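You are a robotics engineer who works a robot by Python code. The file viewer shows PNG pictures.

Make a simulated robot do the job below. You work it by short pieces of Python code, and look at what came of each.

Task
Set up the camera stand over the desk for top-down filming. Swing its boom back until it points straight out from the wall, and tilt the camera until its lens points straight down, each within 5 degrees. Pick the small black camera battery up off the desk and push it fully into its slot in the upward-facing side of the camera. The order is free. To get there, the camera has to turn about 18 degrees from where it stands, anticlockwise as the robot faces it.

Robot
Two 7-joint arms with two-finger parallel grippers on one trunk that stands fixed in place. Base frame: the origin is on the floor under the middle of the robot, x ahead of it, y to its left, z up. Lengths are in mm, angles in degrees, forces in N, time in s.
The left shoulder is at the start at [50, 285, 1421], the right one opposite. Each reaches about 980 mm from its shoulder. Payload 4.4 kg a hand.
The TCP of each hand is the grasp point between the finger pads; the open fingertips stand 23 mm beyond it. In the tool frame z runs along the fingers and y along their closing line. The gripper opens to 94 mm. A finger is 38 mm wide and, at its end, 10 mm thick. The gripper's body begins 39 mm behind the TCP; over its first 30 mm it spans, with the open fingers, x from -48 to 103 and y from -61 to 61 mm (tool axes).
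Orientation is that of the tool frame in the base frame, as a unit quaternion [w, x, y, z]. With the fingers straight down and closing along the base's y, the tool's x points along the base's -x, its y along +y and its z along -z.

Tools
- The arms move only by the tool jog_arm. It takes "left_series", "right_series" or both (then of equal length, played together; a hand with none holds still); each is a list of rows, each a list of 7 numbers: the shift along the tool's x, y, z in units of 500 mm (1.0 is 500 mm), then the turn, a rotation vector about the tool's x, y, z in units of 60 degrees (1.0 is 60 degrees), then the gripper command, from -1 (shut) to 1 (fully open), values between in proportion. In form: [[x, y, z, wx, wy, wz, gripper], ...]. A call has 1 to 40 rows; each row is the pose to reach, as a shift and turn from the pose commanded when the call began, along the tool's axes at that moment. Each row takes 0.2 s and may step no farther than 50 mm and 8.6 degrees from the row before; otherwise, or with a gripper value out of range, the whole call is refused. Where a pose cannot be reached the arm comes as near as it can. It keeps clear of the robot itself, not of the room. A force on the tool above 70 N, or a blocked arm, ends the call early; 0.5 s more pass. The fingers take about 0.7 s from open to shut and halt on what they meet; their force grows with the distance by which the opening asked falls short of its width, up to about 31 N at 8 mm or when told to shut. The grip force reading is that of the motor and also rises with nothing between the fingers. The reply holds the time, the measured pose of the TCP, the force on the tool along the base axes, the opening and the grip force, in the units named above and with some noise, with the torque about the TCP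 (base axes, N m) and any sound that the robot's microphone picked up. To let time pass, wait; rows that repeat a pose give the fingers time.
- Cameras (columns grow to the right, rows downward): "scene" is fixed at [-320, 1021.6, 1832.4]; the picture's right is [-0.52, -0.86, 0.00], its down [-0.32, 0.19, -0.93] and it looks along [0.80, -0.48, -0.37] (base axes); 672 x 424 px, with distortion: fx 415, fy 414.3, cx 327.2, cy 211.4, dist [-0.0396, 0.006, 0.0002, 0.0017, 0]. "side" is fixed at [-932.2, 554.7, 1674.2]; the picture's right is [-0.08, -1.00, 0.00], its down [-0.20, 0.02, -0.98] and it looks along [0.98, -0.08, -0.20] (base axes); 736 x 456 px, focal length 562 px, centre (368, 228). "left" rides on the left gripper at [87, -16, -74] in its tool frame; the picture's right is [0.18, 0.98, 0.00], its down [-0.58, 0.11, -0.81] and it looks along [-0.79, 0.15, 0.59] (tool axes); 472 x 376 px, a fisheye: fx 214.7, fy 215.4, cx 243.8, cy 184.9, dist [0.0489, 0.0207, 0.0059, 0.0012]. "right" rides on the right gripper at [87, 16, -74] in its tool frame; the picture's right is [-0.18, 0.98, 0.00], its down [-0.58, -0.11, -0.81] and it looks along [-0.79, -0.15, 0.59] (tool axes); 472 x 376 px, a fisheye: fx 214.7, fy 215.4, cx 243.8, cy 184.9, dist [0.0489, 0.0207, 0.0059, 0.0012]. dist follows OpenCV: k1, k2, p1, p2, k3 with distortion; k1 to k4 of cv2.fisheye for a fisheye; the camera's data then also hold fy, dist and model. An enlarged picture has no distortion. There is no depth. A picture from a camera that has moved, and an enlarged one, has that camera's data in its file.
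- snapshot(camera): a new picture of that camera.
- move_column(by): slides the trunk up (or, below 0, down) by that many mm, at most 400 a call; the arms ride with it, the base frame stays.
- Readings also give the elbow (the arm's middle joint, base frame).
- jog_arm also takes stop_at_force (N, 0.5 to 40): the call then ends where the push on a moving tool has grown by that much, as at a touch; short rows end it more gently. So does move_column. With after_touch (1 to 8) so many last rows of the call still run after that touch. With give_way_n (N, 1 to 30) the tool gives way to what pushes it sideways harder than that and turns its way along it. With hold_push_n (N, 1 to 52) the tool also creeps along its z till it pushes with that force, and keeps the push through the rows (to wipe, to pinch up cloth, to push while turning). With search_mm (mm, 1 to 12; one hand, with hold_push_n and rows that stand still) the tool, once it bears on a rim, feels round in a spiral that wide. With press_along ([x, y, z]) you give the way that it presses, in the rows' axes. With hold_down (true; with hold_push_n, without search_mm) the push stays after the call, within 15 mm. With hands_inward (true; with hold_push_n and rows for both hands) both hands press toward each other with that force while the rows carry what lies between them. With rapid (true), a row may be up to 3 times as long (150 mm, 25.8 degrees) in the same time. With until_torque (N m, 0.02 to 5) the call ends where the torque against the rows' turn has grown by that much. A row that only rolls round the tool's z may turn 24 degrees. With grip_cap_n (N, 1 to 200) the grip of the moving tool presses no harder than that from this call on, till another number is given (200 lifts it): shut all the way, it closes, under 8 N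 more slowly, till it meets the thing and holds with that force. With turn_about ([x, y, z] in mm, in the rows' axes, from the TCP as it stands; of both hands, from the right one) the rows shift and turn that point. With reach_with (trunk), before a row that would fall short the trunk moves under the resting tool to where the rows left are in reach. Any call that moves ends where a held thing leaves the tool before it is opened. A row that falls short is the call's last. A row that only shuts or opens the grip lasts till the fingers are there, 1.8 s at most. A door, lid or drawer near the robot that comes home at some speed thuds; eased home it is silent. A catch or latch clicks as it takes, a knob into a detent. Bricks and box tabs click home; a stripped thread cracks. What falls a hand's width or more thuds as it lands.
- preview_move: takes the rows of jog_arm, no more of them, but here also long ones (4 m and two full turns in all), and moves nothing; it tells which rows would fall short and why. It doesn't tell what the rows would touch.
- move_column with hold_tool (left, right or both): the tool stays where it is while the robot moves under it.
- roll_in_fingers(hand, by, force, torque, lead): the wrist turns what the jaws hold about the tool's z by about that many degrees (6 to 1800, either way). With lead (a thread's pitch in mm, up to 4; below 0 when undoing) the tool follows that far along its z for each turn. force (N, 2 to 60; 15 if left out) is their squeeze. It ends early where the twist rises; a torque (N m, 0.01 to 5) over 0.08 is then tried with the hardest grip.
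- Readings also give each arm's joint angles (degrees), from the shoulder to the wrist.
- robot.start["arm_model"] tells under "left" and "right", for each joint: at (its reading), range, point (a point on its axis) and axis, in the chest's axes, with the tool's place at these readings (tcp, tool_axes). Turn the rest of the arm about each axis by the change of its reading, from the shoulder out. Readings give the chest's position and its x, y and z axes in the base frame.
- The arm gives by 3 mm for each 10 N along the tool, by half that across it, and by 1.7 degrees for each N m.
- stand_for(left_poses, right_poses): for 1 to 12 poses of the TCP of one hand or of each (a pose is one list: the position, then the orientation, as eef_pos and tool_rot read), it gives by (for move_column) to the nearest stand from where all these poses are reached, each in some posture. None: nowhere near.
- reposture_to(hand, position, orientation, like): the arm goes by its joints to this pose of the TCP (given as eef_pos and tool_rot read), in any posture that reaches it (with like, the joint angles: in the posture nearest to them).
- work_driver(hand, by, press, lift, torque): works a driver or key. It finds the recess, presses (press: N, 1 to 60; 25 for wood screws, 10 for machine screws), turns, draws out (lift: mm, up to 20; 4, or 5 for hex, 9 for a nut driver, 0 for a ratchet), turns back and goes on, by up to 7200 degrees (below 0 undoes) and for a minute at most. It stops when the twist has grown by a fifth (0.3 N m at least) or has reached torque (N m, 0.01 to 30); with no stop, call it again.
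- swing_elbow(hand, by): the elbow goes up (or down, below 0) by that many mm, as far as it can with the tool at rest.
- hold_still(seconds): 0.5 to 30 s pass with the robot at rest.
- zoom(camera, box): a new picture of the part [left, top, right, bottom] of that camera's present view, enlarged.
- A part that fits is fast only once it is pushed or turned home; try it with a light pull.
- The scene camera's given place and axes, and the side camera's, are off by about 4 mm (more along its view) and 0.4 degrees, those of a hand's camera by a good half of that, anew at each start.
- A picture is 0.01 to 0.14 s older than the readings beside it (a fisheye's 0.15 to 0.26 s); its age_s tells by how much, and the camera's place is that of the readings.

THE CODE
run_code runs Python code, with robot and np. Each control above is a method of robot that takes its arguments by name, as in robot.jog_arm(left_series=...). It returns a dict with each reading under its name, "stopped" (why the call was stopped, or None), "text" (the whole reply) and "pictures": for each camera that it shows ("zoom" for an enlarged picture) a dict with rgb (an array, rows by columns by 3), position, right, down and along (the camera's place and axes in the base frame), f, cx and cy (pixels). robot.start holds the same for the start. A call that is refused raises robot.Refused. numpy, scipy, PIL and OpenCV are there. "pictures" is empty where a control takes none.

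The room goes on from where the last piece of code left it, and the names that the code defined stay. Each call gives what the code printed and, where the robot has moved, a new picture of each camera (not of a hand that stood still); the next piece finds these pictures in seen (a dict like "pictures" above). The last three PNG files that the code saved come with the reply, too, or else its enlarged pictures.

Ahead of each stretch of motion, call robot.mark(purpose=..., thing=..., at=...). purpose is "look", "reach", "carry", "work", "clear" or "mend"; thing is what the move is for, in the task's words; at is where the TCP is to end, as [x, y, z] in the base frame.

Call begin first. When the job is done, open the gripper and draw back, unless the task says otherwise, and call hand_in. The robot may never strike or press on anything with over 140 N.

Request:
begin()

```text
The code runs in /workdir/runs/start0.
time_s: 0.0
left_eef_pos: [389.4, 418.3, 1730.3]
left_tool_rot: [0.0, 0.001, 1.0, 0.0]
left_wrist_force: [-0.3, 0.7, -0.8]
left_torque: [0.05, 0.04, 0.01]
left_finger_gap: 94.2
left_gripper_force: 0.1
left_joint angles: [1.3, 135.2, 33.6, 92.3, 141.6, -112.3, 27.0]
left_elbow: [59.8, 571.0, 1728.2]
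right_eef_pos: [424.4, 76.5, 1688.7]
right_tool_rot: [-0.001, 0.0, 1.0, 0.0]
right_wrist_force: [-0.5, -0.3, 1.1]
right_torque: [-0.02, -0.01, 0.02]
right_finger_gap: 94.0
right_gripper_force: 0.1
right_joint angles: [131.5, 3.3, -79.5, 74.7, -50.9, 110.0, -97.4]
right_elbow: [361.0, -290.2, 1699.2]
trunk travel left (down, up): [-500.0, 63.0]
chest position: [-0.0, -0.2, 1420.1]
chest axes: [[1.0, 0.0, 0.0], [0.0, 1.0, 0.0], [0.0, 0.0, 1.0]]
at 0 s; pictures: scene, right, left, side
```

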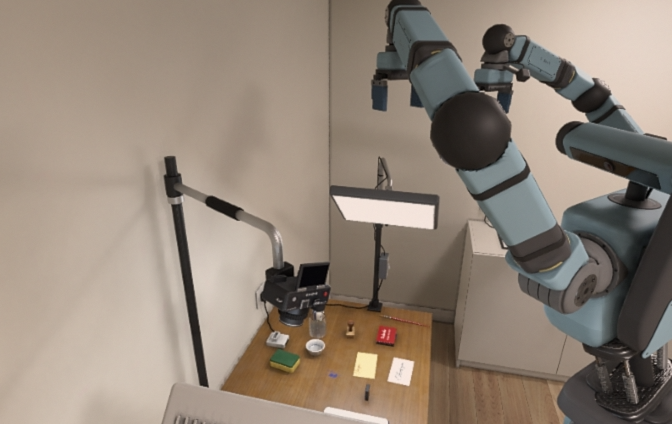

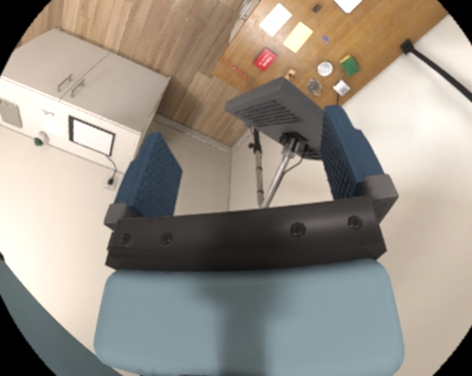

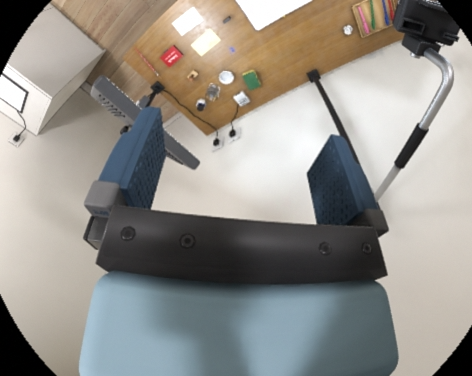

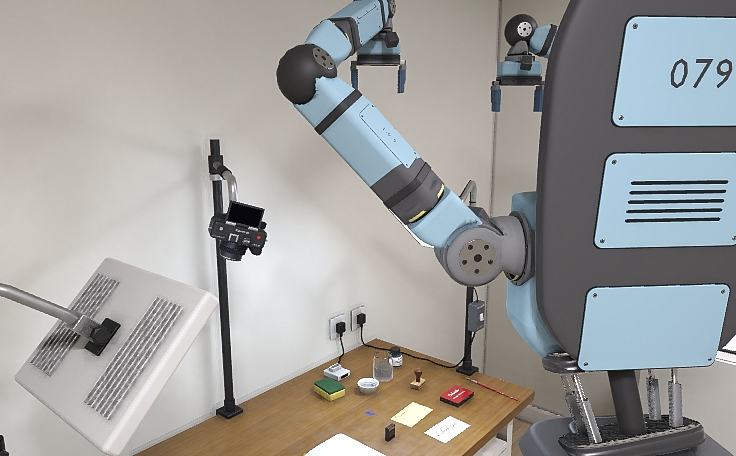

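```python
import pprint
s=robot.start
print(s.keys())
pprint.pprint(s['arm_model'])
for k,p in s['pictures'].items():
    print(k,{a:(b if a!='rgb' else b.shape) for a,b in p.items()})
z1=robot.zoom(camera='scene',box=[230,220,370,340])
z2=robot.zoom(camera='side',box=[180,170,300,280])
z3=robot.zoom(camera='scene',box=[140,140,350,340])
```

```text
dict_keys(['stopped', 'text', 'time_s', 'left_eef_pos', 'left_tool_rot', 'left_wrist_force', 'left_torque', 'left_finger_gap', 'left_gripper_force', 'left_joint angles', 'left_elbow', 'right_eef_pos', 'right_tool_rot', 'right_wrist_force', 'right_torque', 'right_finger_gap', 'right_gripper_force', 'right_joint angles', 'right_elbow', 'trunk travel left (down, up)', 'chest position', 'chest axes', 'pictures', 'arm_model'])
{'left': {'at': [1.3, 135.19, 33.56, 92.31, 141.61, -112.28, 27.0],
          'axis': [[0.0, -1.0, 0.0],
                   [0.9997, 0.0, 0.0226],
                   [0.0161, -0.7048, -0.7092],
                   [0.5659, 0.5912, -0.5747],
                   [-0.8243, 0.4202, -0.3794],
                   [-0.4543, -0.8909, 0.0002],
                   [-0.0003, 0.0003, 1.0]],
          'point': [[50.0, 209.4, 0.0],
                    [50.0, 285.0, 0.0],
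                    [48.0, 373.8, 89.4],
                    [59.7, 573.2, 306.0],
                    [165.6, 533.1, 369.1],
                    [389.8, 418.8, 472.3],
                    [389.8, 418.8, 417.3]],
          'range': [[-66.0, 170.0],
                    [-23.0, 147.0],
                    [-147.0, 147.0],
                    [2.0, 144.0],
                    [-164.0, 164.0],
                    [-115.0, 115.0],
                    [-172.0, 172.0]],
          'slides': [False, False, False, False, False, False, False],
          'tcp': [389.8, 418.8, 310.3],
          'tool_axes': [[-1.0, 0.0003, -0.0003],
                        [0.0003, 1.0, -0.0003],
                        [0.0003, -0.0003, -1.0]]},
 'right': {'at': [131.53, 3.32, -79.52, 74.75, -50.89, 109.96, -97.39],
           'axis': [[0.0, -1.0, 0.0],
                    [0.663, 0.0, -0.7486],
                    [0.7474, -0.0579, 0.6619],
                    [-0.6598, -0.1817, 0.7291],
                    [0.1213, 0.9318, 0.342],
                    [-0.9916, 0.1291, -0.0001],
                    [0.0002, 0.0006, -1.0]],
           'point': [[50.0, -209.4, 0.0],
                     [50.0, -285.0, 0.0],
                     [144.2, -292.3, 83.4],
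                     [362.3, -289.7, 281.5],
                     [392.7, -176.7, 337.1],
                     [425.7, 76.8, 430.1],
                     [425.7, 76.8, 375.1]],
           'range': [[-66.0, 170.0],
                     [-23.0, 147.0],
                     [-147.0, 147.0],
                     [2.0, 144.0],
                     [-164.0, 164.0],
                     [-115.0, 115.0],
                     [-172.0, 172.0]],
           'slides': [False, False, False, False, False, False, False],
           'tcp': [425.7, 76.9, 268.1],
           'tool_axes': [[-1.0, 0.0005, -0.0002],
                         [0.0005, 1.0, 0.0006],
                         [0.0002, 0.0006, -1.0]]}}
scene {'position': array([-320. , 1021.6, 1832.4]), 'right': array([-0.5168, -0.8561,  0.    ]), 'down': array([-0.3162,  0.1909, -0.9293]), 'along': array([ 0.7955, -0.4803, -0.3694]), 'f': 415.0, 'cx': 327.2, 'cy': 211.4, 'fy': 414.3, 'dist': array([-0.0396,  0.006 ,  0.0002,  0.0017,  0.    ]), 'model': 'radial', 'age_s': 0.055, 'rgb': (424, 672, 3)}
right {'position': array([ 339.2,   94. , 1763.1]), 'right': array([0.1834, 0.983 , 0.0014]), 'down': array([ 0.5804, -0.1094,  0.8069]), 'along': array([ 0.7934, -0.1472, -0.5907]), 'f': 214.7, 'cx': 243.8, 'cy': 184.9, 'fy': 215.4, 'dist': array([0.0489, 0.0207, 0.0059, 0.0012]), 'model': 'fisheye', 'age_s': 0.213, 'rgb': (376, 472, 3)}
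left {'position': array([ 304.3,  403.1, 1804.5]), 'right': array([-1.831e-01,  9.831e-01, -6.000e-04]), 'down': array([0.582 , 0.1089, 0.8058]), 'along': array([ 0.7922,  0.1472, -0.5921]), 'f': 214.7, 'cx': 243.8, 'cy': 184.9, 'fy': 215.4, 'dist': array([0.0489, 0.0207, 0.0059, 0.0012]), 'model': 'fisheye', 'age_s': 0.224, 'rgb': (376, 472, 3)}
side {'position': array([-932.2,  554.7, 1674.2]), 'right': array([-0.0839, -0.9965,  0.    ]), 'down': array([-0.2019,  0.017 , -0.9792]), 'along': array([ 0.9758, -0.0822, -0.2027]), 'f': 561.5, 'cx': 368.0, 'cy': 228.0, 'age_s': 0.047, 'rgb': (456, 736, 3)}
at 0 s; pictures: 002_zoom.png, 003_zoom.png, 004_zoom.png
```

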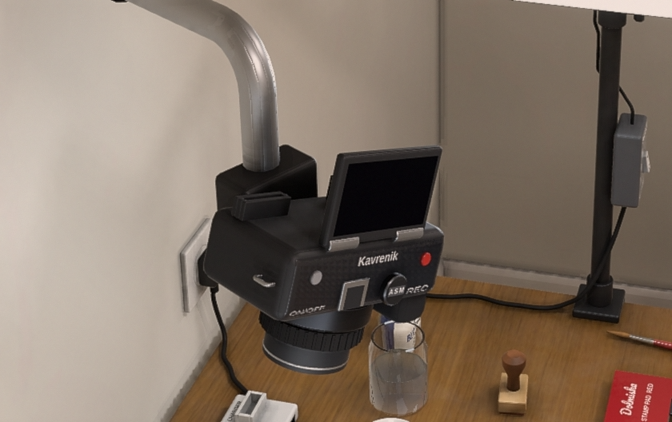

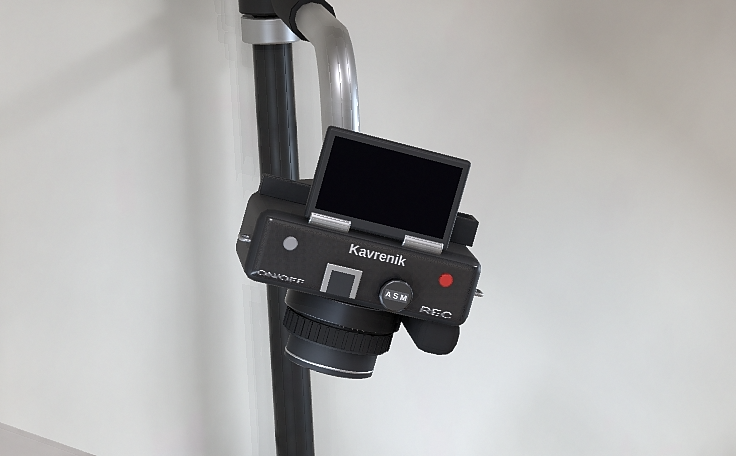

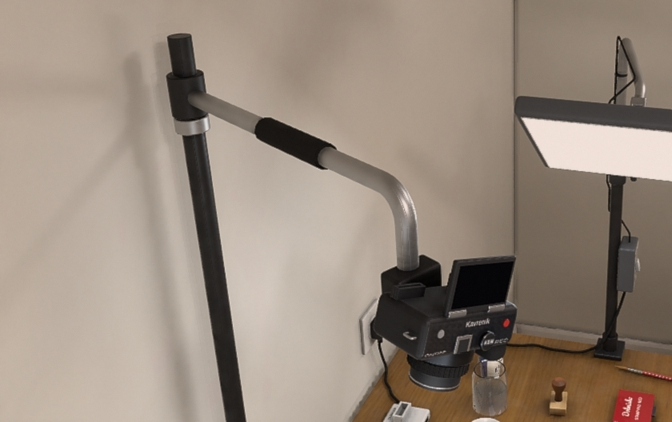

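```python
from PIL import Image
import cv2
Z={}
def zm(name,cam,box):
    r=robot.zoom(camera=cam,box=box)
    p=r['pictures']['zoom']; Z[name]=p
    print(name,{a:(b if a!='rgb' else b.shape) for a,b in p.items()})
    return p
Z['sc_cam']=z1['pictures']['zoom'];Z['sd_cam']=z2['pictures']['zoom'];Z['sc_boom']=z3['pictures']['zoom']
zm('sc_bat','scene',[320,360,420,424])
zm('sd_bat','side',[340,395,440,456])
zm('l_cam','left',[340,0,472,200])
```

```text
sc_bat {'position': array([-320. , 1021.6, 1832.4]), 'right': array([-0.5168, -0.8561,  0.    ]), 'down': array([-0.3162,  0.1909, -0.9293]), 'along': array([ 0.7955, -0.4803, -0.3694]), 'f': 2669.6, 'cx': 58.8, 'cy': -962.5, 'age_s': 0.055, 'rgb': (422, 672, 3)}
sd_bat {'position': array([-932.2,  554.7, 1674.2]), 'right': array([-0.0839, -0.9965,  0.    ]), 'down': array([-0.2019,  0.017 , -0.9792]), 'along': array([ 0.9758, -0.0822, -0.2027]), 'f': 4133.0, 'cx': 206.1, 'cy': -1222.1, 'age_s': 0.047, 'rgb': (456, 736, 3)}
l_cam {'position': array([ 304.3,  403.1, 1804.5]), 'right': array([-1.831e-01,  9.831e-01, -6.000e-04]), 'down': array([0.582 , 0.1089, 0.8058]), 'along': array([ 0.7922,  0.1472, -0.5921]), 'f': 210.2, 'cx': 20.9, 'cy': 450.7, 'age_s': 0.224, 'rgb': (472, 472, 3)}
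at 0 s; pictures: 005_zoom.png, 006_zoom.png, 007_zoom.png
```

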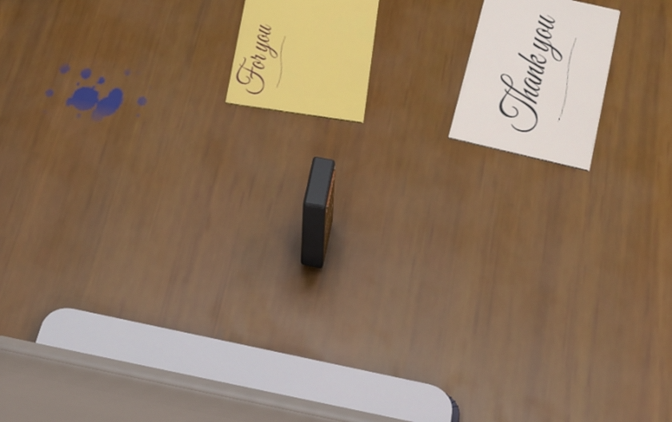

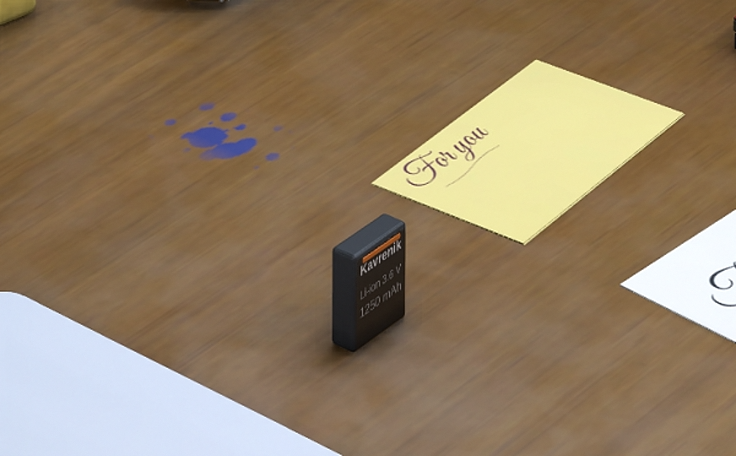

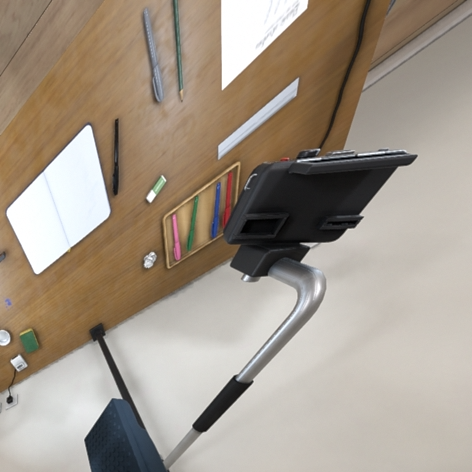

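```python
zm('l_cam2','left',[385,0,472,70])
zm('sc_cam2','scene',[255,255,340,330])
zm('sd_cam2','side',[200,195,280,265])
```

```text
l_cam2 {'position': array([ 304.3,  403.1, 1804.5]), 'right': array([-1.831e-01,  9.831e-01, -6.000e-04]), 'down': array([0.582 , 0.1089, 0.8058]), 'along': array([ 0.7922,  0.1472, -0.5921]), 'f': 318.8, 'cx': -211.9, 'cy': 683.5, 'age_s': 0.224, 'rgb': (472, 472, 3)}
sc_cam2 {'position': array([-320. , 1021.6, 1832.4]), 'right': array([-0.5168, -0.8561,  0.    ]), 'down': array([-0.3162,  0.1909, -0.9293]), 'along': array([ 0.7955, -0.4803, -0.3694]), 'f': 2318.3, 'cx': 503.2, 'cy': -244.3, 'age_s': 0.055, 'rgb': (422, 672, 3)}
sd_cam2 {'position': array([-932.2,  554.7, 1674.2]), 'right': array([-0.0839, -0.9965,  0.    ]), 'down': array([-0.2019,  0.017 , -0.9792]), 'along': array([ 0.9758, -0.0822, -0.2027]), 'f': 3658.0, 'cx': 1201.8, 'cy': 215.0, 'age_s': 0.047, 'rgb': (456, 736, 3)}
at 0 s; pictures: 008_zoom.png, 009_zoom.png, 010_zoom.png
```

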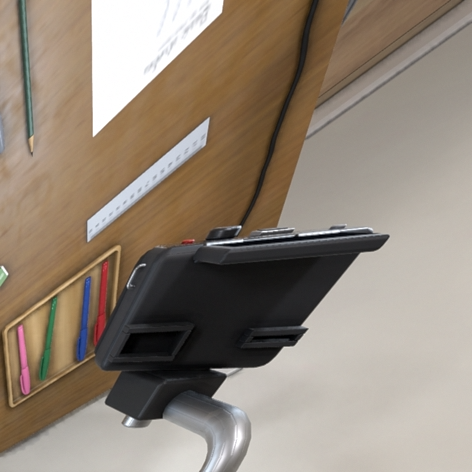

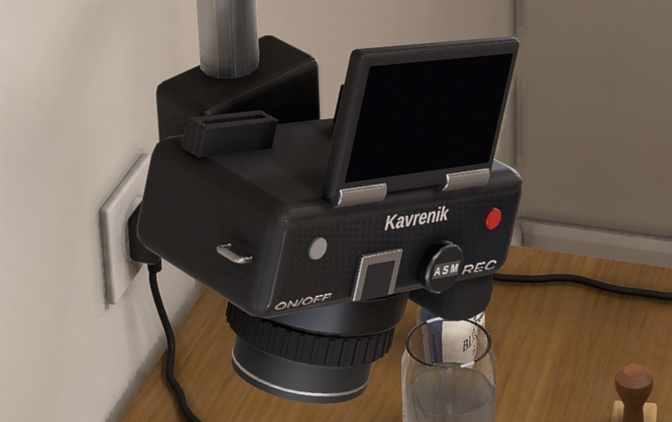

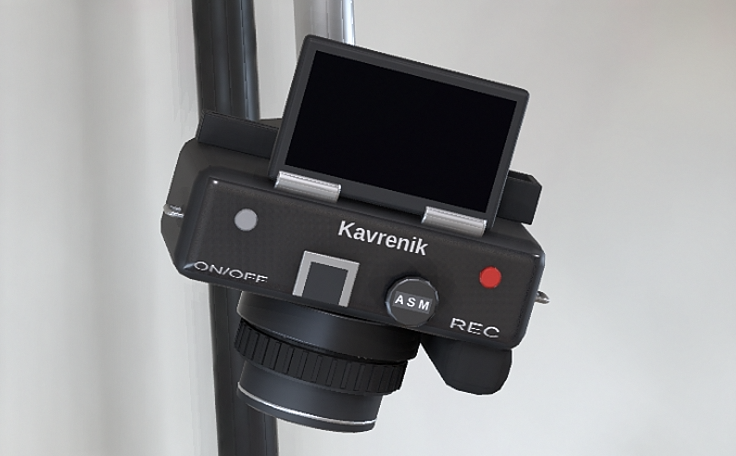

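```python
np.set_printoptions(precision=3,suppress=True,linewidth=150)
from scipy.spatial.transform import Rotation as Rot
from scipy.optimize import least_squares
P0=s['pictures']
def ray(p,u,v):
    fy=p.get('fy',p['f'])
    K=np.array([[p['f'],0,p['cx']],[0,fy,p['cy']],[0,0,1.]])
    pt=np.array([[[u,v]]],float)
    m=p.get('model')
    if m=='fisheye':
        x,y=cv2.fisheye.undistortPoints(pt,K,np.array(p['dist']))[0,0]
    elif m=='radial':
        x,y=cv2.undistortPoints(pt,K,np.array(p['dist']))[0,0]
    else:
        x,y=(u-p['cx'])/p['f'],(v-p['cy'])/fy
    d=x*np.array(p['right'])+y*np.array(p['down'])+np.array(p['along'])
    return np.array(p['position'],float),d/np.linalg.norm(d)
def proj(p,X):
    X=np.atleast_2d(np.array(X,float))-p['position']
    c=np.stack([X@p['right'],X@p['down'],X@p['along']],1)
    fy=p.get('fy',p['f']); m=p.get('model')
    if m=='fisheye':
        r=np.hypot(c[:,0],c[:,1]); th=np.arctan2(r,c[:,2]); k=p['dist']
        td=th*(1+k[0]*th**2+k[1]*th**4+k[2]*th**6+k[3]*th**8)
        x=c[:,0]/r*td;y=c[:,1]/r*td
    else:
        x=c[:,0]/c[:,2];y=c[:,1]/c[:,2]
        if m=='radial':
            k1,k2,p1,p2,k3=p['dist'];r2=x*x+y*y;f=1+k1*r2+k2*r2**2+k3*r2**3
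            x,y=x*f+2*p1*x*y+p2*(r2+2*x*x),y*f+p1*(r2+2*y*y)+2*p2*x*y
    return np.stack([x*p['f']+p['cx'],y*fy+p['cy']],1)
def tri(*obs):
    A=np.zeros((3,3));b=np.zeros(3);rs=[]
    for p,u,v in obs:
        o,d=ray(p,u,v);M=np.eye(3)-np.outer(d,d);A+=M;b+=M@o;rs.append((o,M))
    X=np.linalg.solve(A,b)
    return X,np.array([np.linalg.norm(M@(X-o)) for o,M in rs])
def onz(p,u,v,z):
    o,d=ray(p,u,v);return o+d*(z-o[2])/d[2]
print('REC',tri((Z['sc_cam2'],494,218),(Z['sd_cam2'],490,277),(Z['l_cam2'],188,242)))
print('REC',tri((Z['sc_cam2'],494,218),(Z['sd_cam2'],490,277)))
print('ONOFF',tri((Z['sc_cam2'],318,248),(Z['sd_cam2'],246,219)))
print('scr TL',tri((Z['sc_cam2'],354,50),(Z['sd_cam2'],306,36)))
print('scr TR',tri((Z['sc_cam2'],519,39),(Z['sd_cam2'],530,92)))
print('yellow',tri((Z['sc_bat'],226,102),(Z['sd_bat'],372,183)),tri((Z['sc_bat'],363,122),(Z['sd_bat'],525,244)))
print('white',tri((Z['sc_bat'],449,137),(Z['sd_bat'],621,285)))
print('bat top',tri((Z['sc_bat'],319,181),(Z['sd_bat'],368,235)))
zm('sd_pole','side',[180,125,270,215])
zm('sd_base','side',[130,320,400,456])
zm('sc_pole','scene',[140,145,290,250])
```

```text
REC (array([ 245.653,  686.878, 1410.018]), array([4.192, 3.145, 2.428]))
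REC (array([ 236.835,  688.161, 1413.492]), array([1.704, 1.704]))
ONOFF (array([ 217.888,  761.249, 1437.904]), array([1.682, 1.682]))
scr TL (array([ 229.553,  741.492, 1494.208]), array([1.537, 1.537]))
scr TR (array([ 244.494,  673.983, 1472.355]), array([1.961, 1.961]))
yellow (array([602.028, 358.215, 763.38 ]), array([1.855, 1.855])) (array([552.937, 302.685, 762.442]), array([2.006, 2.006]))
white (array([520.796, 269.739, 762.324]), array([2.085, 2.085]))
bat top (array([500.025, 372.651, 802.046]), array([1.726, 1.726]))
sd_pole {'position': array([-932.2,  554.7, 1674.2]), 'right': array([-0.084, -0.997,  0.   ]), 'down': array([-0.202,  0.017, -0.979]), 'along': array([ 0.976, -0.082, -0.203]), 'f': 2845.1, 'cx': 1092.5, 'cy': 521.9, 'age_s': 0.047, 'rgb': (456, 736, 3)}
sd_base {'position': array([-932.2,  554.7, 1674.2]), 'right': array([-0.084, -0.997,  0.   ]), 'down': array([-0.202,  0.017, -0.979]), 'along': array([ 0.976, -0.082, -0.203]), 'f': 1530.7, 'cx': 648.8, 'cy': -165.5, 'age_s': 0.047, 'rgb': (456, 736, 3)}
sc_pole {'position': array([-320. , 1021.6, 1832.4]), 'right': array([-0.517, -0.856,  0.   ]), 'down': array([-0.316,  0.191, -0.929]), 'along': array([ 0.795, -0.48 , -0.369]), 'f': 1648.8, 'cx': 786.0, 'cy': 267.2, 'age_s': 0.055, 'rgb': (422, 672, 3)}
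at 0 s; pictures: 011_zoom.png, 012_zoom.png, 013_zoom.png
```

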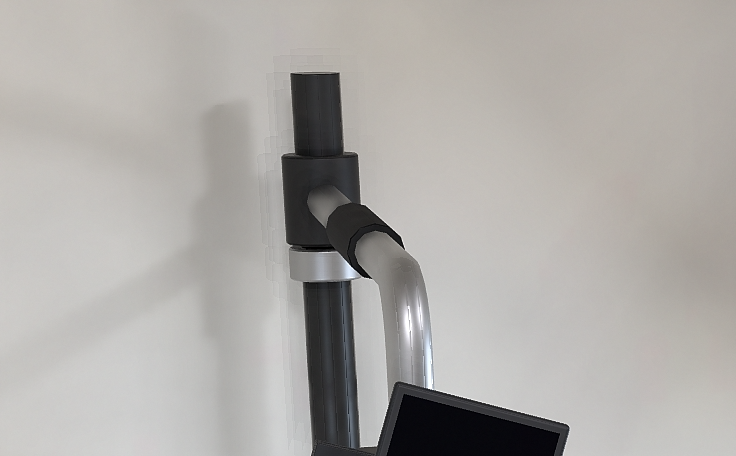

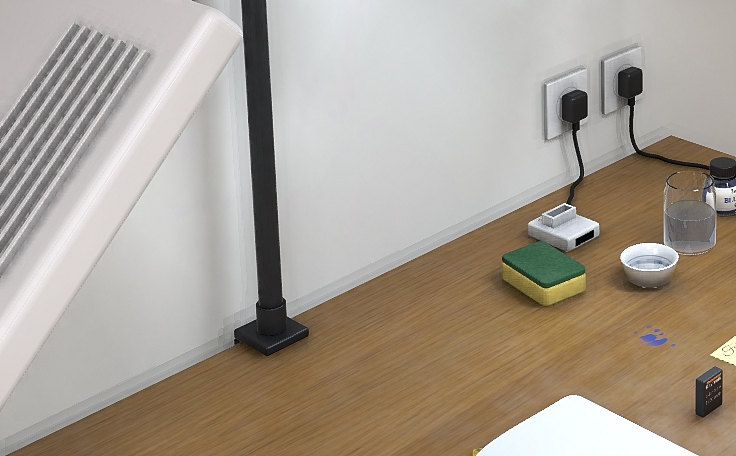

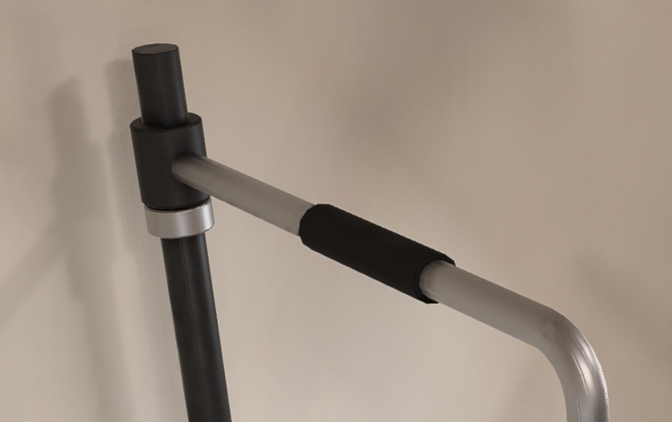

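```python
print('pole top',tri((Z['sc_pole'],155,49),(Z['sd_pole'],315,73)))
print('sleeve far',tri((Z['sc_pole'],314,225),(Z['sd_pole'],351,227)))
print('sleeve near',tri((Z['sc_pole'],438,282),(Z['sd_pole'],377,252)))
print('boom root',tri((Z['sc_pole'],186,168),(Z['sd_pole'],324,202)))
zd=762
a=onz(Z['sd_base'],15,454,zd);b=onz(Z['sd_base'],672,135,zd);c=onz(Z['sd_base'],330,300,zd)
print(a,b,c,np.degrees(np.arctan2(*(b-a)[1::-1])))
print('base',onz(Z['sd_base'],271,331,zd+10))
# desk edges
for n,p,pts in [('side front',P0['side'],[(534,392),(470,452)]),('side far',P0['side'],[(377,339),(534,391)]),('scene front',P0['scene'],[(432,313),(428,420)]),('scene back',P0['scene'],[(276,304),(222,388)])]:
    q=[onz(p,*t,zd) for t in pts];print(n,q,np.degrees(np.arctan2(*(q[1]-q[0])[1::-1])))
zm('r_desk','right',[200,0,450,130])
zm('l_desk','left',[120,0,420,150])
zm('sd_edge','side',[400,340,580,456])
```

```text
pole top (array([ 678.737,  848.86 , 1596.778]), array([2.363, 2.363]))
sleeve far (array([ 524.902,  807.335, 1527.523]), array([2.23, 2.23]))
sleeve near (array([ 415.836,  777.358, 1526.402]), array([2.476, 2.476]))
boom root (array([ 659.794,  844.392, 1527.979]), array([2.174, 2.174]))
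[ 482.288 1068.35   762.   ] [1227.181  337.661  762.   ] [766.268 792.575 762.   ] -44.44850025512782
base [682.141 848.198 772.   ]
side front [array([ 732.844, -139.365,  762.   ]), array([420.748, 160.447, 762.   ])] 136.149985308829
side far [array([1219.069,  336.448,  762.   ]), array([ 739.48 , -141.908,  762.   ])] -135.07377080934575
scene front [array([ 729.991, -141.851,  762.   ]), array([325.342, 268.258, 762.   ])] 134.6160577457369
scene back [array([1141.221,  407.399,  762.   ]), array([781.463, 773.393, 762.   ])] 134.50767011592183
r_desk {'position': array([ 339.2,   94. , 1763.1]), 'right': array([0.183, 0.983, 0.001]), 'down': array([ 0.58 , -0.109,  0.807]), 'along': array([ 0.793, -0.147, -0.591]), 'f': 196.4, 'cx': 50.7, 'cy': 420.9, 'age_s': 0.213, 'rgb': (472, 472, 3)}
l_desk {'position': array([ 304.3,  403.1, 1804.5]), 'right': array([-0.183,  0.983, -0.001]), 'down': array([0.582, 0.109, 0.806]), 'along': array([ 0.792,  0.147, -0.592]), 'f': 223.9, 'cx': 180.7, 'cy': 406.4, 'age_s': 0.224, 'rgb': (472, 472, 3)}
sd_edge {'position': array([-932.2,  554.7, 1674.2]), 'right': array([-0.084, -0.997,  0.   ]), 'down': array([-0.202,  0.017, -0.979]), 'along': array([ 0.976, -0.082, -0.203]), 'f': 2207.4, 'cx': -111.6, 'cy': -440.3, 'age_s': 0.047, 'rgb': (456, 736, 3)}
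at 0 s; pictures: 014_zoom.png, 015_zoom.png, 016_zoom.png
```

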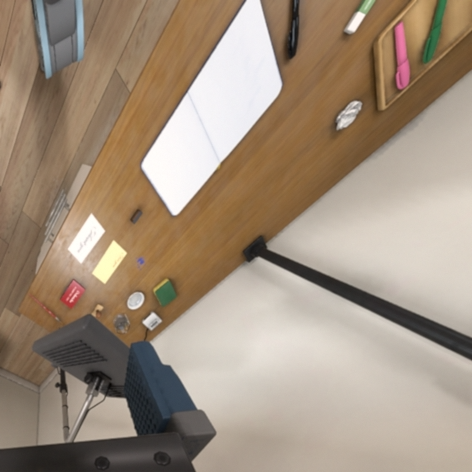

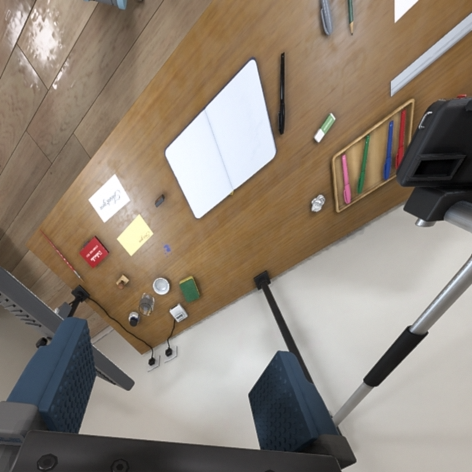

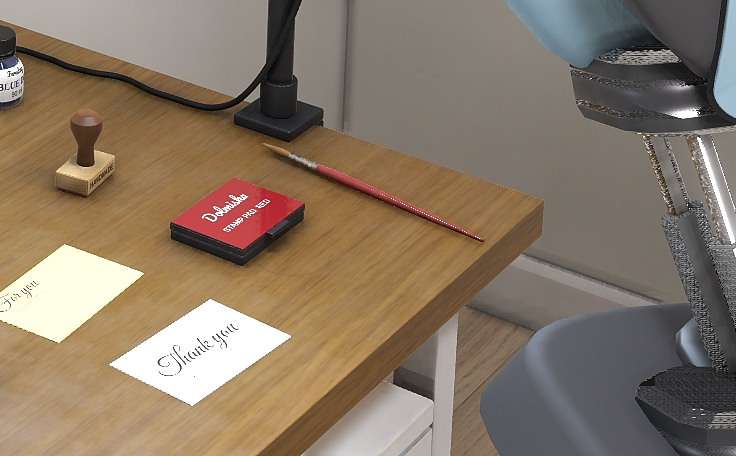

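```python
zm('l_bat','left',[165,0,265,70])
zm('r_bat','right',[250,0,350,70])
zm('l_pole','left',[330,60,472,240])
```

```text
l_bat {'position': array([ 304.3,  403.1, 1804.5]), 'right': array([-0.183,  0.983, -0.001]), 'down': array([0.582, 0.109, 0.806]), 'along': array([ 0.792,  0.147, -0.592]), 'f': 780.4, 'cx': 375.1, 'cy': 901.5, 'age_s': 0.224, 'rgb': (472, 472, 3)}
r_bat {'position': array([ 339.2,   94. , 1763.1]), 'right': array([0.183, 0.983, 0.001]), 'down': array([ 0.58 , -0.109,  0.807]), 'along': array([ 0.793, -0.147, -0.591]), 'f': 735.6, 'cx': -23.2, 'cy': 878.7, 'age_s': 0.213, 'rgb': (472, 472, 3)}
l_pole {'position': array([ 304.3,  403.1, 1804.5]), 'right': array([-0.183,  0.983, -0.001]), 'down': array([0.582, 0.109, 0.806]), 'along': array([ 0.792,  0.147, -0.592]), 'f': 359.7, 'cx': -149.5, 'cy': 337.0, 'age_s': 0.224, 'rgb': (472, 472, 3)}
at 0 s; pictures: 017_zoom.png, 018_zoom.png, 019_zoom.png
```

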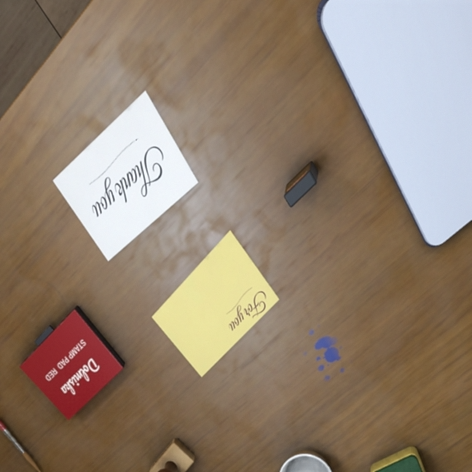

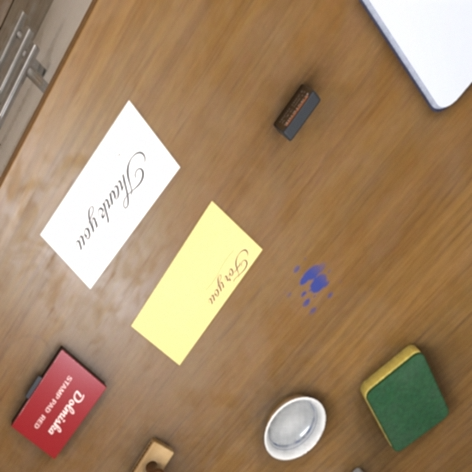

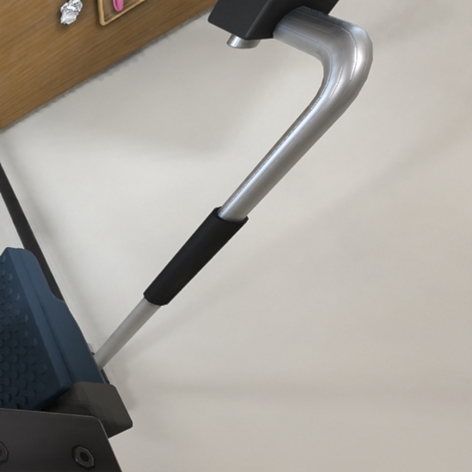

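```python
camof=lambda n:{'sc':'scene','sd':'side','l':'left','r':'right'}[n.split('_')[0]]
obs={
'y1':[('sc_bat',226,102),('sd_bat',372,183),('l_bat',279,299),('r_bat',263,249)],
'y2':[('sc_bat',363,122),('sd_bat',525,244),('l_bat',230.5,230),('r_bat',212,200.5),('sd_edge',60,343)],
'y3':[('sd_bat',685,113),('l_bat',152,317),('r_bat',131,326),('sd_edge',144,273)],
'y4':[('sd_bat',536,59),('l_bat',202,377),('r_bat',179.5,365),('sd_edge',66,244)],
'w1':[('sc_bat',449,137),('sd_bat',621,285),('l_bat',198.5,182),('r_bat',180.5,167),('sd_edge',110,364)],
'w2':[('sc_bat',589,170),('l_bat',145.5,90.5),('r_bat',129,99.5),('sd_edge',191,405)],
'w3':[('sc_bat',620,10),('l_bat',53,181),('r_bat',40,235),('sd_edge',291,336)],
'w4':[('l_bat',108,261),('r_bat',90,289),('sd_edge',211,299)],
'rec':[('sc_cam2',494,218),('sd_cam2',490,277),('l_cam2',188,242)],
'on':[('sc_cam2',318,248),('sd_cam2',246,219)],
'ptop':[('sc_pole',155,49),('sd_pole',315,73)],
'sl_far':[('sc_pole',314,225),('sd_pole',351,227),('l_pole',157,297)],
'sl_near':[('sc_pole',438,282),('sd_pole',377,252),('l_pole',232,214)],
'bat':[('sc_bat',319,181),('sd_bat',368,235),('l_bat',300.5,190),('r_bat',302,116)],
}
cams=['scene','side','left','right']
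def corr(p,c):
    q=dict(p);R=Rot.from_rotvec(np.radians(c[3:])).as_matrix()
    q['position']=np.array(p['position'])+c[:3]
    for k in('right','down','along'):q[k]=R@np.array(p[k])
    return q
names=list(obs)
X0=np.array([tri(*[(Z[n],u,v) for n,u,v in obs[k]])[0] for k in names])
sig={'scene':(3,.3),'side':(3,.3),'left':(1.7,.2),'right':(1.7,.2)}
def res(x):
    C=x[:24].reshape(4,6);X=x[24:].reshape(-1,3);r=[]
    for i,k in enumerate(names):
        for n,u,v in obs[k]:
            w=1 if k[0] in 'yw' else 2
            r+=list((proj(corr(Z[n],C[cams.index(camof(n))]),X[i])[0]-[u,v])/w)
    for i,c in enumerate(cams):
        r+=list(C[i,:3]/sig[c][0])+list(C[i,3:]/sig[c][1])
    return np.array(r)
o=least_squares(res,np.r_[np.zeros(24),X0.ravel()])
CC=dict(zip(cams,o.x[:24].reshape(4,6)));print(CC)
for k,X in zip(names,o.x[24:].reshape(-1,3)):print(k,X)
print(np.round(o.fun,1))
ZC=lambda n:corr(Z[n],CC[camof(n)])
```

```text
{'scene': array([ 1.016,  0.805,  0.926,  0.044, -0.115,  0.376]), 'side': array([ 0.191, -0.091, -1.017, -0.025,  0.18 ,  0.028]), 'left': array([ 0.385,  0.068,  0.173,  0.019, -0.186,  0.06 ]), 'right': array([-0.773, -0.298, -0.144, -0.065,  0.201, -0.099])}
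y1 [628.146 353.657 742.239]
y2 [577.665 297.035 741.798]
y3 [671.957 212.315 742.587]
y4 [722.544 268.756 742.625]
w1 [545.093 263.596 741.919]
w2 [487.855 214.149 742.152]
w3 [571.408 117.974 742.338]
w4 [628.368 167.544 742.667]
rec [ 249.108  688.953 1407.432]
on [ 229.797  762.787 1432.035]
ptop [ 706.452  853.425 1591.483]
sl_far [ 545.031  810.488 1521.646]
sl_near [ 434.834  779.63  1520.713]
bat [523.081 368.362 782.575]
[ 0.   0.3  0.1 -0.2  0.5 -0.1 -0.2  0.2  0.4  0.2  0.2  0.1 -0.3  0.1 -0.1  0.3 -1.2 -0.2 -0.   0.1 -0.   0.1  0.1 -0.1  0.2 -0.2  0.6  0.  -0.1
 -0.1  0.1  0.1 -1.1 -0.1 -0.  -0.2 -0.2 -0.2 -0.2  0.1 -0.4 -0.3 -0.1  0.5  0.  -0.2  0.2  0.1  0.4 -0.1  0.4  0.2 -0.5 -0.1 -0.1 -0.1 -0.2 -0.4
  0.3  0.  -0.   0.  -0.1 -0.  -0.1 -0.  -0.   0.2  0.1 -0.2 -0.   0.  -0.   0.   0.  -0.  -0.   0.1  0.  -0.1  0.3  0.1 -0.2  0.1  0.1  0.7 -0.3
 -0.7  0.1  0.4 -0.  -0.7 -0.1  0.2  0.3 -0.1  0.1 -0.1  0.4  0.2  0.3  0.3  0.3  0.1 -0.4  1.3  0.1 -0.  -0.3 -0.1  0.6  0.1  0.2  0.   0.1  0.1
 -0.9  0.3 -0.5 -0.2 -0.1 -0.3  1.  -0.5]
at 0 s; pictures: none, as the robot has not moved
```

```python
pole=np.array([706.4,853.4,0])
Xs=dict(zip(names,o.x[24:].reshape(-1,3)))
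phi0=np.degrees(np.arctan2(*(Xs['sl_near']-pole)[1::-1]))%360
print(phi0,np.degrees(np.arctan2(*(Xs['sl_far']-pole)[1::-1]))%360)
def bf(phi):
    a=np.radians(phi);er=np.array([np.cos(a),np.sin(a),0]);ez=np.array([0,0,1.]);return np.stack([er,np.cross(ez,er),ez])
B0=bf(phi0)
def T(name,*ob):
    X,e=tri(*[(ZC(n),u,v) for n,u,v in ob]);print(name,X,'boom',B0@(X-pole),e);return X
for k in['rec','on','sl_far','sl_near']:print(k,B0@(Xs[k]-pole))
T('scrTL',('sc_cam2',354,50),('sd_cam2',306,36),('l_cam2',389,236))
T('scrTR',('sc_cam2',519,39),('sd_cam2',530,92),('l_cam2',194,255))
T('slot FR',('sd_cam2',541,187),('l_cam2',127,325))
T('slot RR',('sd_cam2',531,175),('l_cam2',112,361))
T('card FL',('sd_cam2',205,112),('l_cam2',309,329),('sc_cam2',200,125))
T('card FR',('l_cam2',250,331),('sc_cam2',277,119))
T('lens bottom',('sd_cam2',306,412),('sc_cam2',298,372))
T('dial',('sd_cam2',412,302),('sc_cam2',446,269))
T('hinge1',('sd_cam2',307,184),('sc_cam2',362,193))
T('hinge2',('sd_cam2',454,220),('sc_cam2',467,179))
T('shoeTL',('sd_cam2',305,251),('sc_cam2',361,257))
T('shoeTR',('sd_cam2',359,264),('sc_cam2',402,249))
T('lugR',('sd_cam2',544,297),('l_cam2',134,273))
T('lugL',('sd_cam2',172,211),('sc_cam2',233,254))
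T('tube bottom',('sc_cam2',229,68),('l_cam2',190,408))
T('grip bottom',('sc_cam2',460,308),('sd_cam2',475,385))
zd=742.3
for n,p,pts in [('wall',ZC('sd_base'),[(15,454),(672,135)]),('side front',ZC('sd_edge'),[(543,199),(253,456)]),('l back',ZC('l_desk'),[(141,353),(400,207)]),('r back',ZC('r_desk'),[(150,344),(470,63)]),('r front',ZC('r_desk'),[(20,313),(180,2)])]:
    q=[onz(p,*t,zd) for t in pts];print(n,q,np.degrees(np.arctan2(*(q[1]-q[0])[1::-1])))
print('base',onz(ZC('sd_base'),271,331,zd+10),onz(ZC('l_desk'),262,280,zd+10),onz(ZC('r_desk'),256,249,zd+10))
```

```text
195.19751207753833 194.8915658275551
rec [ 484.409   38.818 1407.432]
on [ 483.69   -37.496 1432.035]
sl_far [ 166.975   -0.892 1521.646]
sl_near [ 281.408    0.    1520.713]
scrTL [ 238.672  742.547 1489.473] boom [ 480.43   -15.637 1489.473] [1.783 0.233 1.623]
scrTR [ 260.993  669.613 1462.358] boom [ 478.009   60.597 1462.358] [2.39  6.674 8.655]
slot FR [ 291.328  674.327 1427.615] boom [ 447.5     64.001 1427.615] [1.541 1.541]
slot RR [ 310.281  680.399 1428.76 ] boom [ 427.618   63.109 1428.76 ] [0.35 0.35]
card FL [ 270.255  781.708 1459.829] boom [ 439.686  -45.149 1459.829] [0.482 0.633 0.942]
card FR [ 278.024  752.019 1449.057] boom [ 439.971  -14.462 1449.057] [0.878 0.878]
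lens bottom [ 268.668  753.414 1357.95 ] boom [ 448.635  -18.261 1357.95 ] [0.152 0.152]
dial [ 238.91   713.009 1401.753] boom [ 487.944   12.93  1401.753] [0.068 0.068]
hinge1 [ 236.183  744.041 1441.853] boom [ 482.441  -17.732 1441.853] [0.154 0.154]
hinge2 [ 247.937  699.684 1426.648] boom [ 482.726   28.156 1426.648] [0.075 0.075]
shoeTL [ 234.758  745.638 1420.06 ] boom [ 483.397  -19.647 1420.06 ] [0.047 0.047]
shoeTR [ 238.642  729.175 1414.855] boom [ 483.965   -2.741 1414.855] [0.236 0.236]
lugR [ 266.643  673.067 1395.869] boom [ 471.651   58.745 1395.869] [0.512 0.512]
lugL [ 238.215  787.32  1433.29 ] boom [ 469.134  -58.964 1433.29 ] [0.118 0.118]
tube bottom [ 319.346  753.723 1451.368] boom [ 399.648   -5.274 1451.368] [3.449 3.449]
grip bottom [ 259.425  696.398 1368.395] boom [ 472.501   34.338 1368.395] [0.103 0.103]
wall [array([ 500.944, 1076.405,  742.3  ]), array([1252.759,  335.388,  742.3  ])] -44.585596329194935
side front [array([ 764.551, -154.726,  742.3  ]), array([423.796, 184.501, 742.3  ])] 135.1287152902808
l back [array([1240.02 ,  332.381,  742.3  ]), array([ 383.962, 1225.424,  742.3  ])] 133.78868907055772
r back [array([1075.681,  532.296,  742.3  ]), array([ 399.72 , 1157.549,  742.3  ])] 137.23166273455865
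r front [array([ 773.923, -145.515,  742.3  ]), array([192.378, 416.719, 742.3  ])] 135.96725765379662
base [703.304 852.862 752.3  ] [707.291 849.425 752.3  ] [707.618 851.78  752.3  ]
at 0 s; pictures: none, as the robot has not moved
```

```python
def camT(phi,th,z0=1415.,pl=None):
    pl=pole if pl is None else pl
    B=bf(phi);a=np.radians(th)
    u=np.cos(a)*B[1]+np.sin(a)*B[2];w=-np.sin(a)*B[1]+np.cos(a)*B[2]
    return pl+[0,0,z0],np.stack([B[0],u,w],1)
def box(r0,r1,u0,u1,w0,w1):
    c=lambda w:[[r0,u0,w],[r1,u0,w],[r1,u1,w],[r0,u1,w],[r0,u0,w]]
    return [np.array(c(w0),float),np.array(c(w1),float)]+[np.array([[r,u,w0],[r,u,w1]],float) for r in(r0,r1) for u in(u0,u1)]
def circ(r,u,w,R):
    a=np.linspace(0,2*np.pi,40);return [np.stack([r+R*np.cos(a),u+R*np.sin(a),w+0*a],1)]
def overlay(p,lines,fn,sc=1.5):
    im=cv2.resize(np.ascontiguousarray(p['rgb']),None,fx=sc,fy=sc,interpolation=cv2.INTER_CUBIC)
    im=(255*(im/255.)**0.65).astype(np.uint8)
    for L in lines:
        q=(proj(p,L)+.5)*sc-.5
        cv2.polylines(im,[np.round(q*16).astype(np.int32)],False,(0,255,0),1,cv2.LINE_AA,4)
    Image.fromarray(im).save(fn)
model=box(417,484,-59,57,-18,18)+circ(450,-3,-60,22.5)+circ(450,-3,-40,28)+circ(450,-3,-18,26)+box(428,447,17,55,18,30)+box(430,440,-56.5,-24,18,28)+box(478,484,-38,37,20,66)
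O,M=camT(phi0,-17.9)
L=[O+l@M.T for l in model]
for n in['sc_cam2','sd_cam2','l_cam2']:overlay(ZC(n),L,n+'.png',1.5 if n[0]=='s' else 2)
```

```text
at 0 s; pictures: sc_cam2.png, sd_cam2.png, l_cam2.png
```

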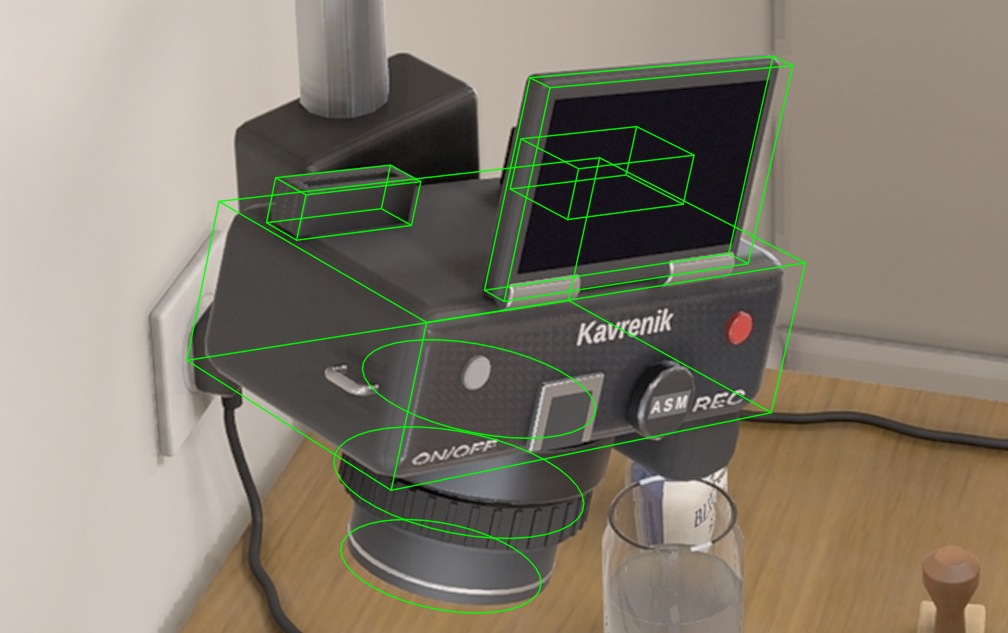

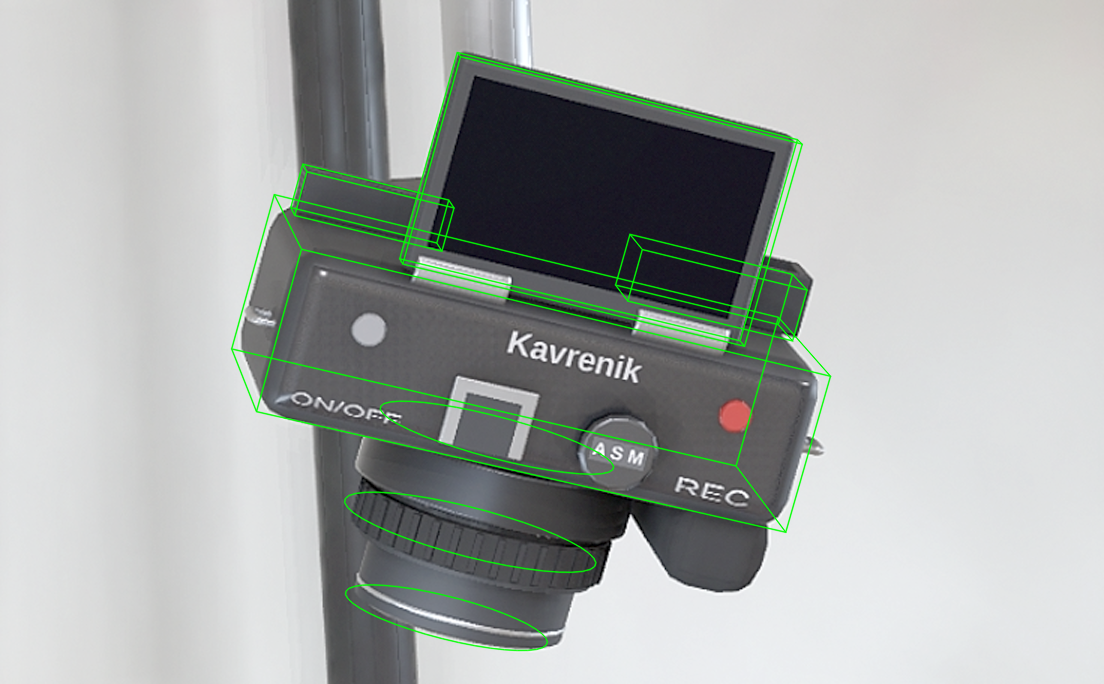

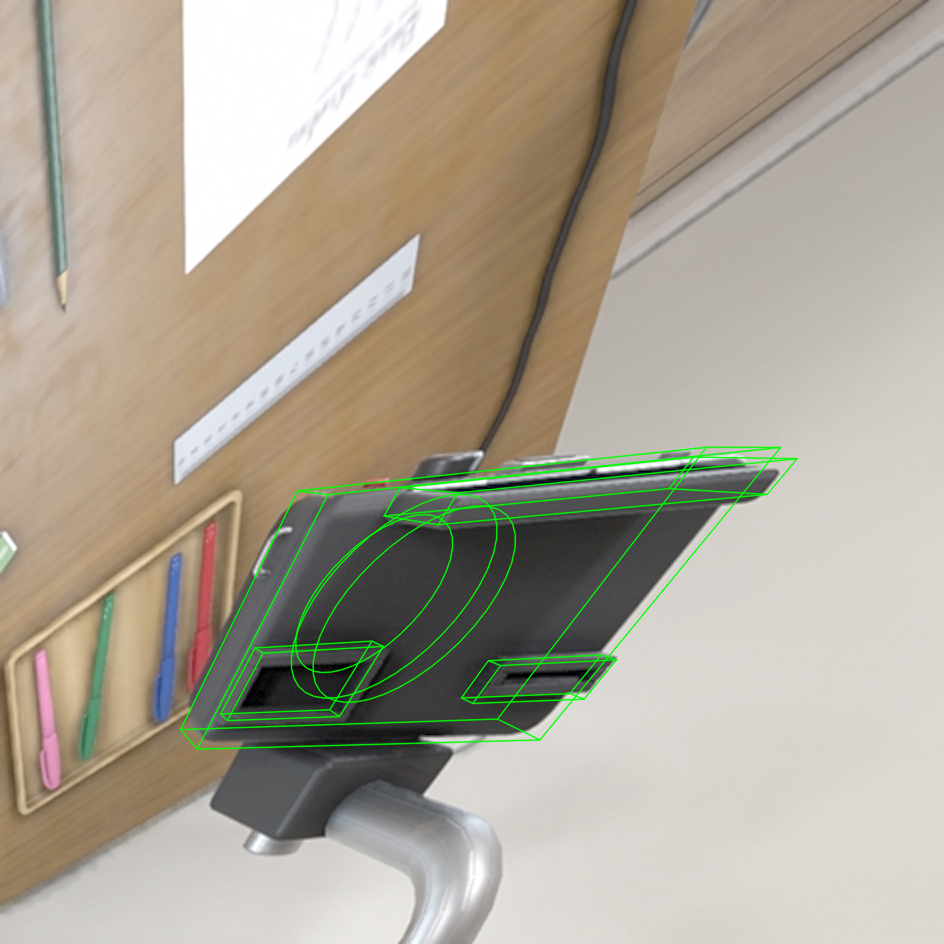

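```python
zm('sd_lg','side',[320,0,440,110])
zm('sc_lg','scene',[350,20,450,125])
zm('sc_rg','scene',[455,20,555,125])
def quat2R(q): return Rot.from_quat([q[1],q[2],q[3],q[0]]).as_matrix()
def R2quat(R):
    q=Rot.from_matrix(R).as_quat();return [q[3],q[0],q[1],q[2]]
gm=box(-48,103,-61,61,-69,-39)+box(-19,19,47,57,-39,23)+box(-19,19,-57,-47,-39,23)
for n,h in[('sd_lg','left'),('sc_lg','left'),('sc_rg','right')]:
    R=quat2R(s[h+'_tool_rot']);p=np.array(s[h+'_eef_pos'])
    overlay(ZC(n),[p+l@R.T for l in gm],n+'.png',1.5)
```

```text
sd_lg {'position': array([-932.2,  554.7, 1674.2]), 'right': array([-0.084, -0.997,  0.   ]), 'down': array([-0.202,  0.017, -0.979]), 'along': array([ 0.976, -0.082, -0.203]), 'f': 2327.8, 'cx': 318.3, 'cy': 945.2, 'age_s': 0.047, 'rgb': (456, 736, 3)}
sc_lg {'position': array([-320. , 1021.6, 1832.4]), 'right': array([-0.517, -0.856,  0.   ]), 'down': array([-0.316,  0.191, -0.929]), 'along': array([ 0.795, -0.48 , -0.369]), 'f': 1635.7, 'cx': 46.8, 'cy': 763.9, 'age_s': 0.055, 'rgb': (422, 672, 3)}
sc_rg {'position': array([-320. , 1021.6, 1832.4]), 'right': array([-0.517, -0.856,  0.   ]), 'down': array([-0.316,  0.191, -0.929]), 'along': array([ 0.795, -0.48 , -0.369]), 'f': 1619.0, 'cx': -365.9, 'cy': 761.4, 'age_s': 0.055, 'rgb': (422, 672, 3)}
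at 0 s; pictures: sd_lg.png, sc_lg.png, sc_rg.png
```

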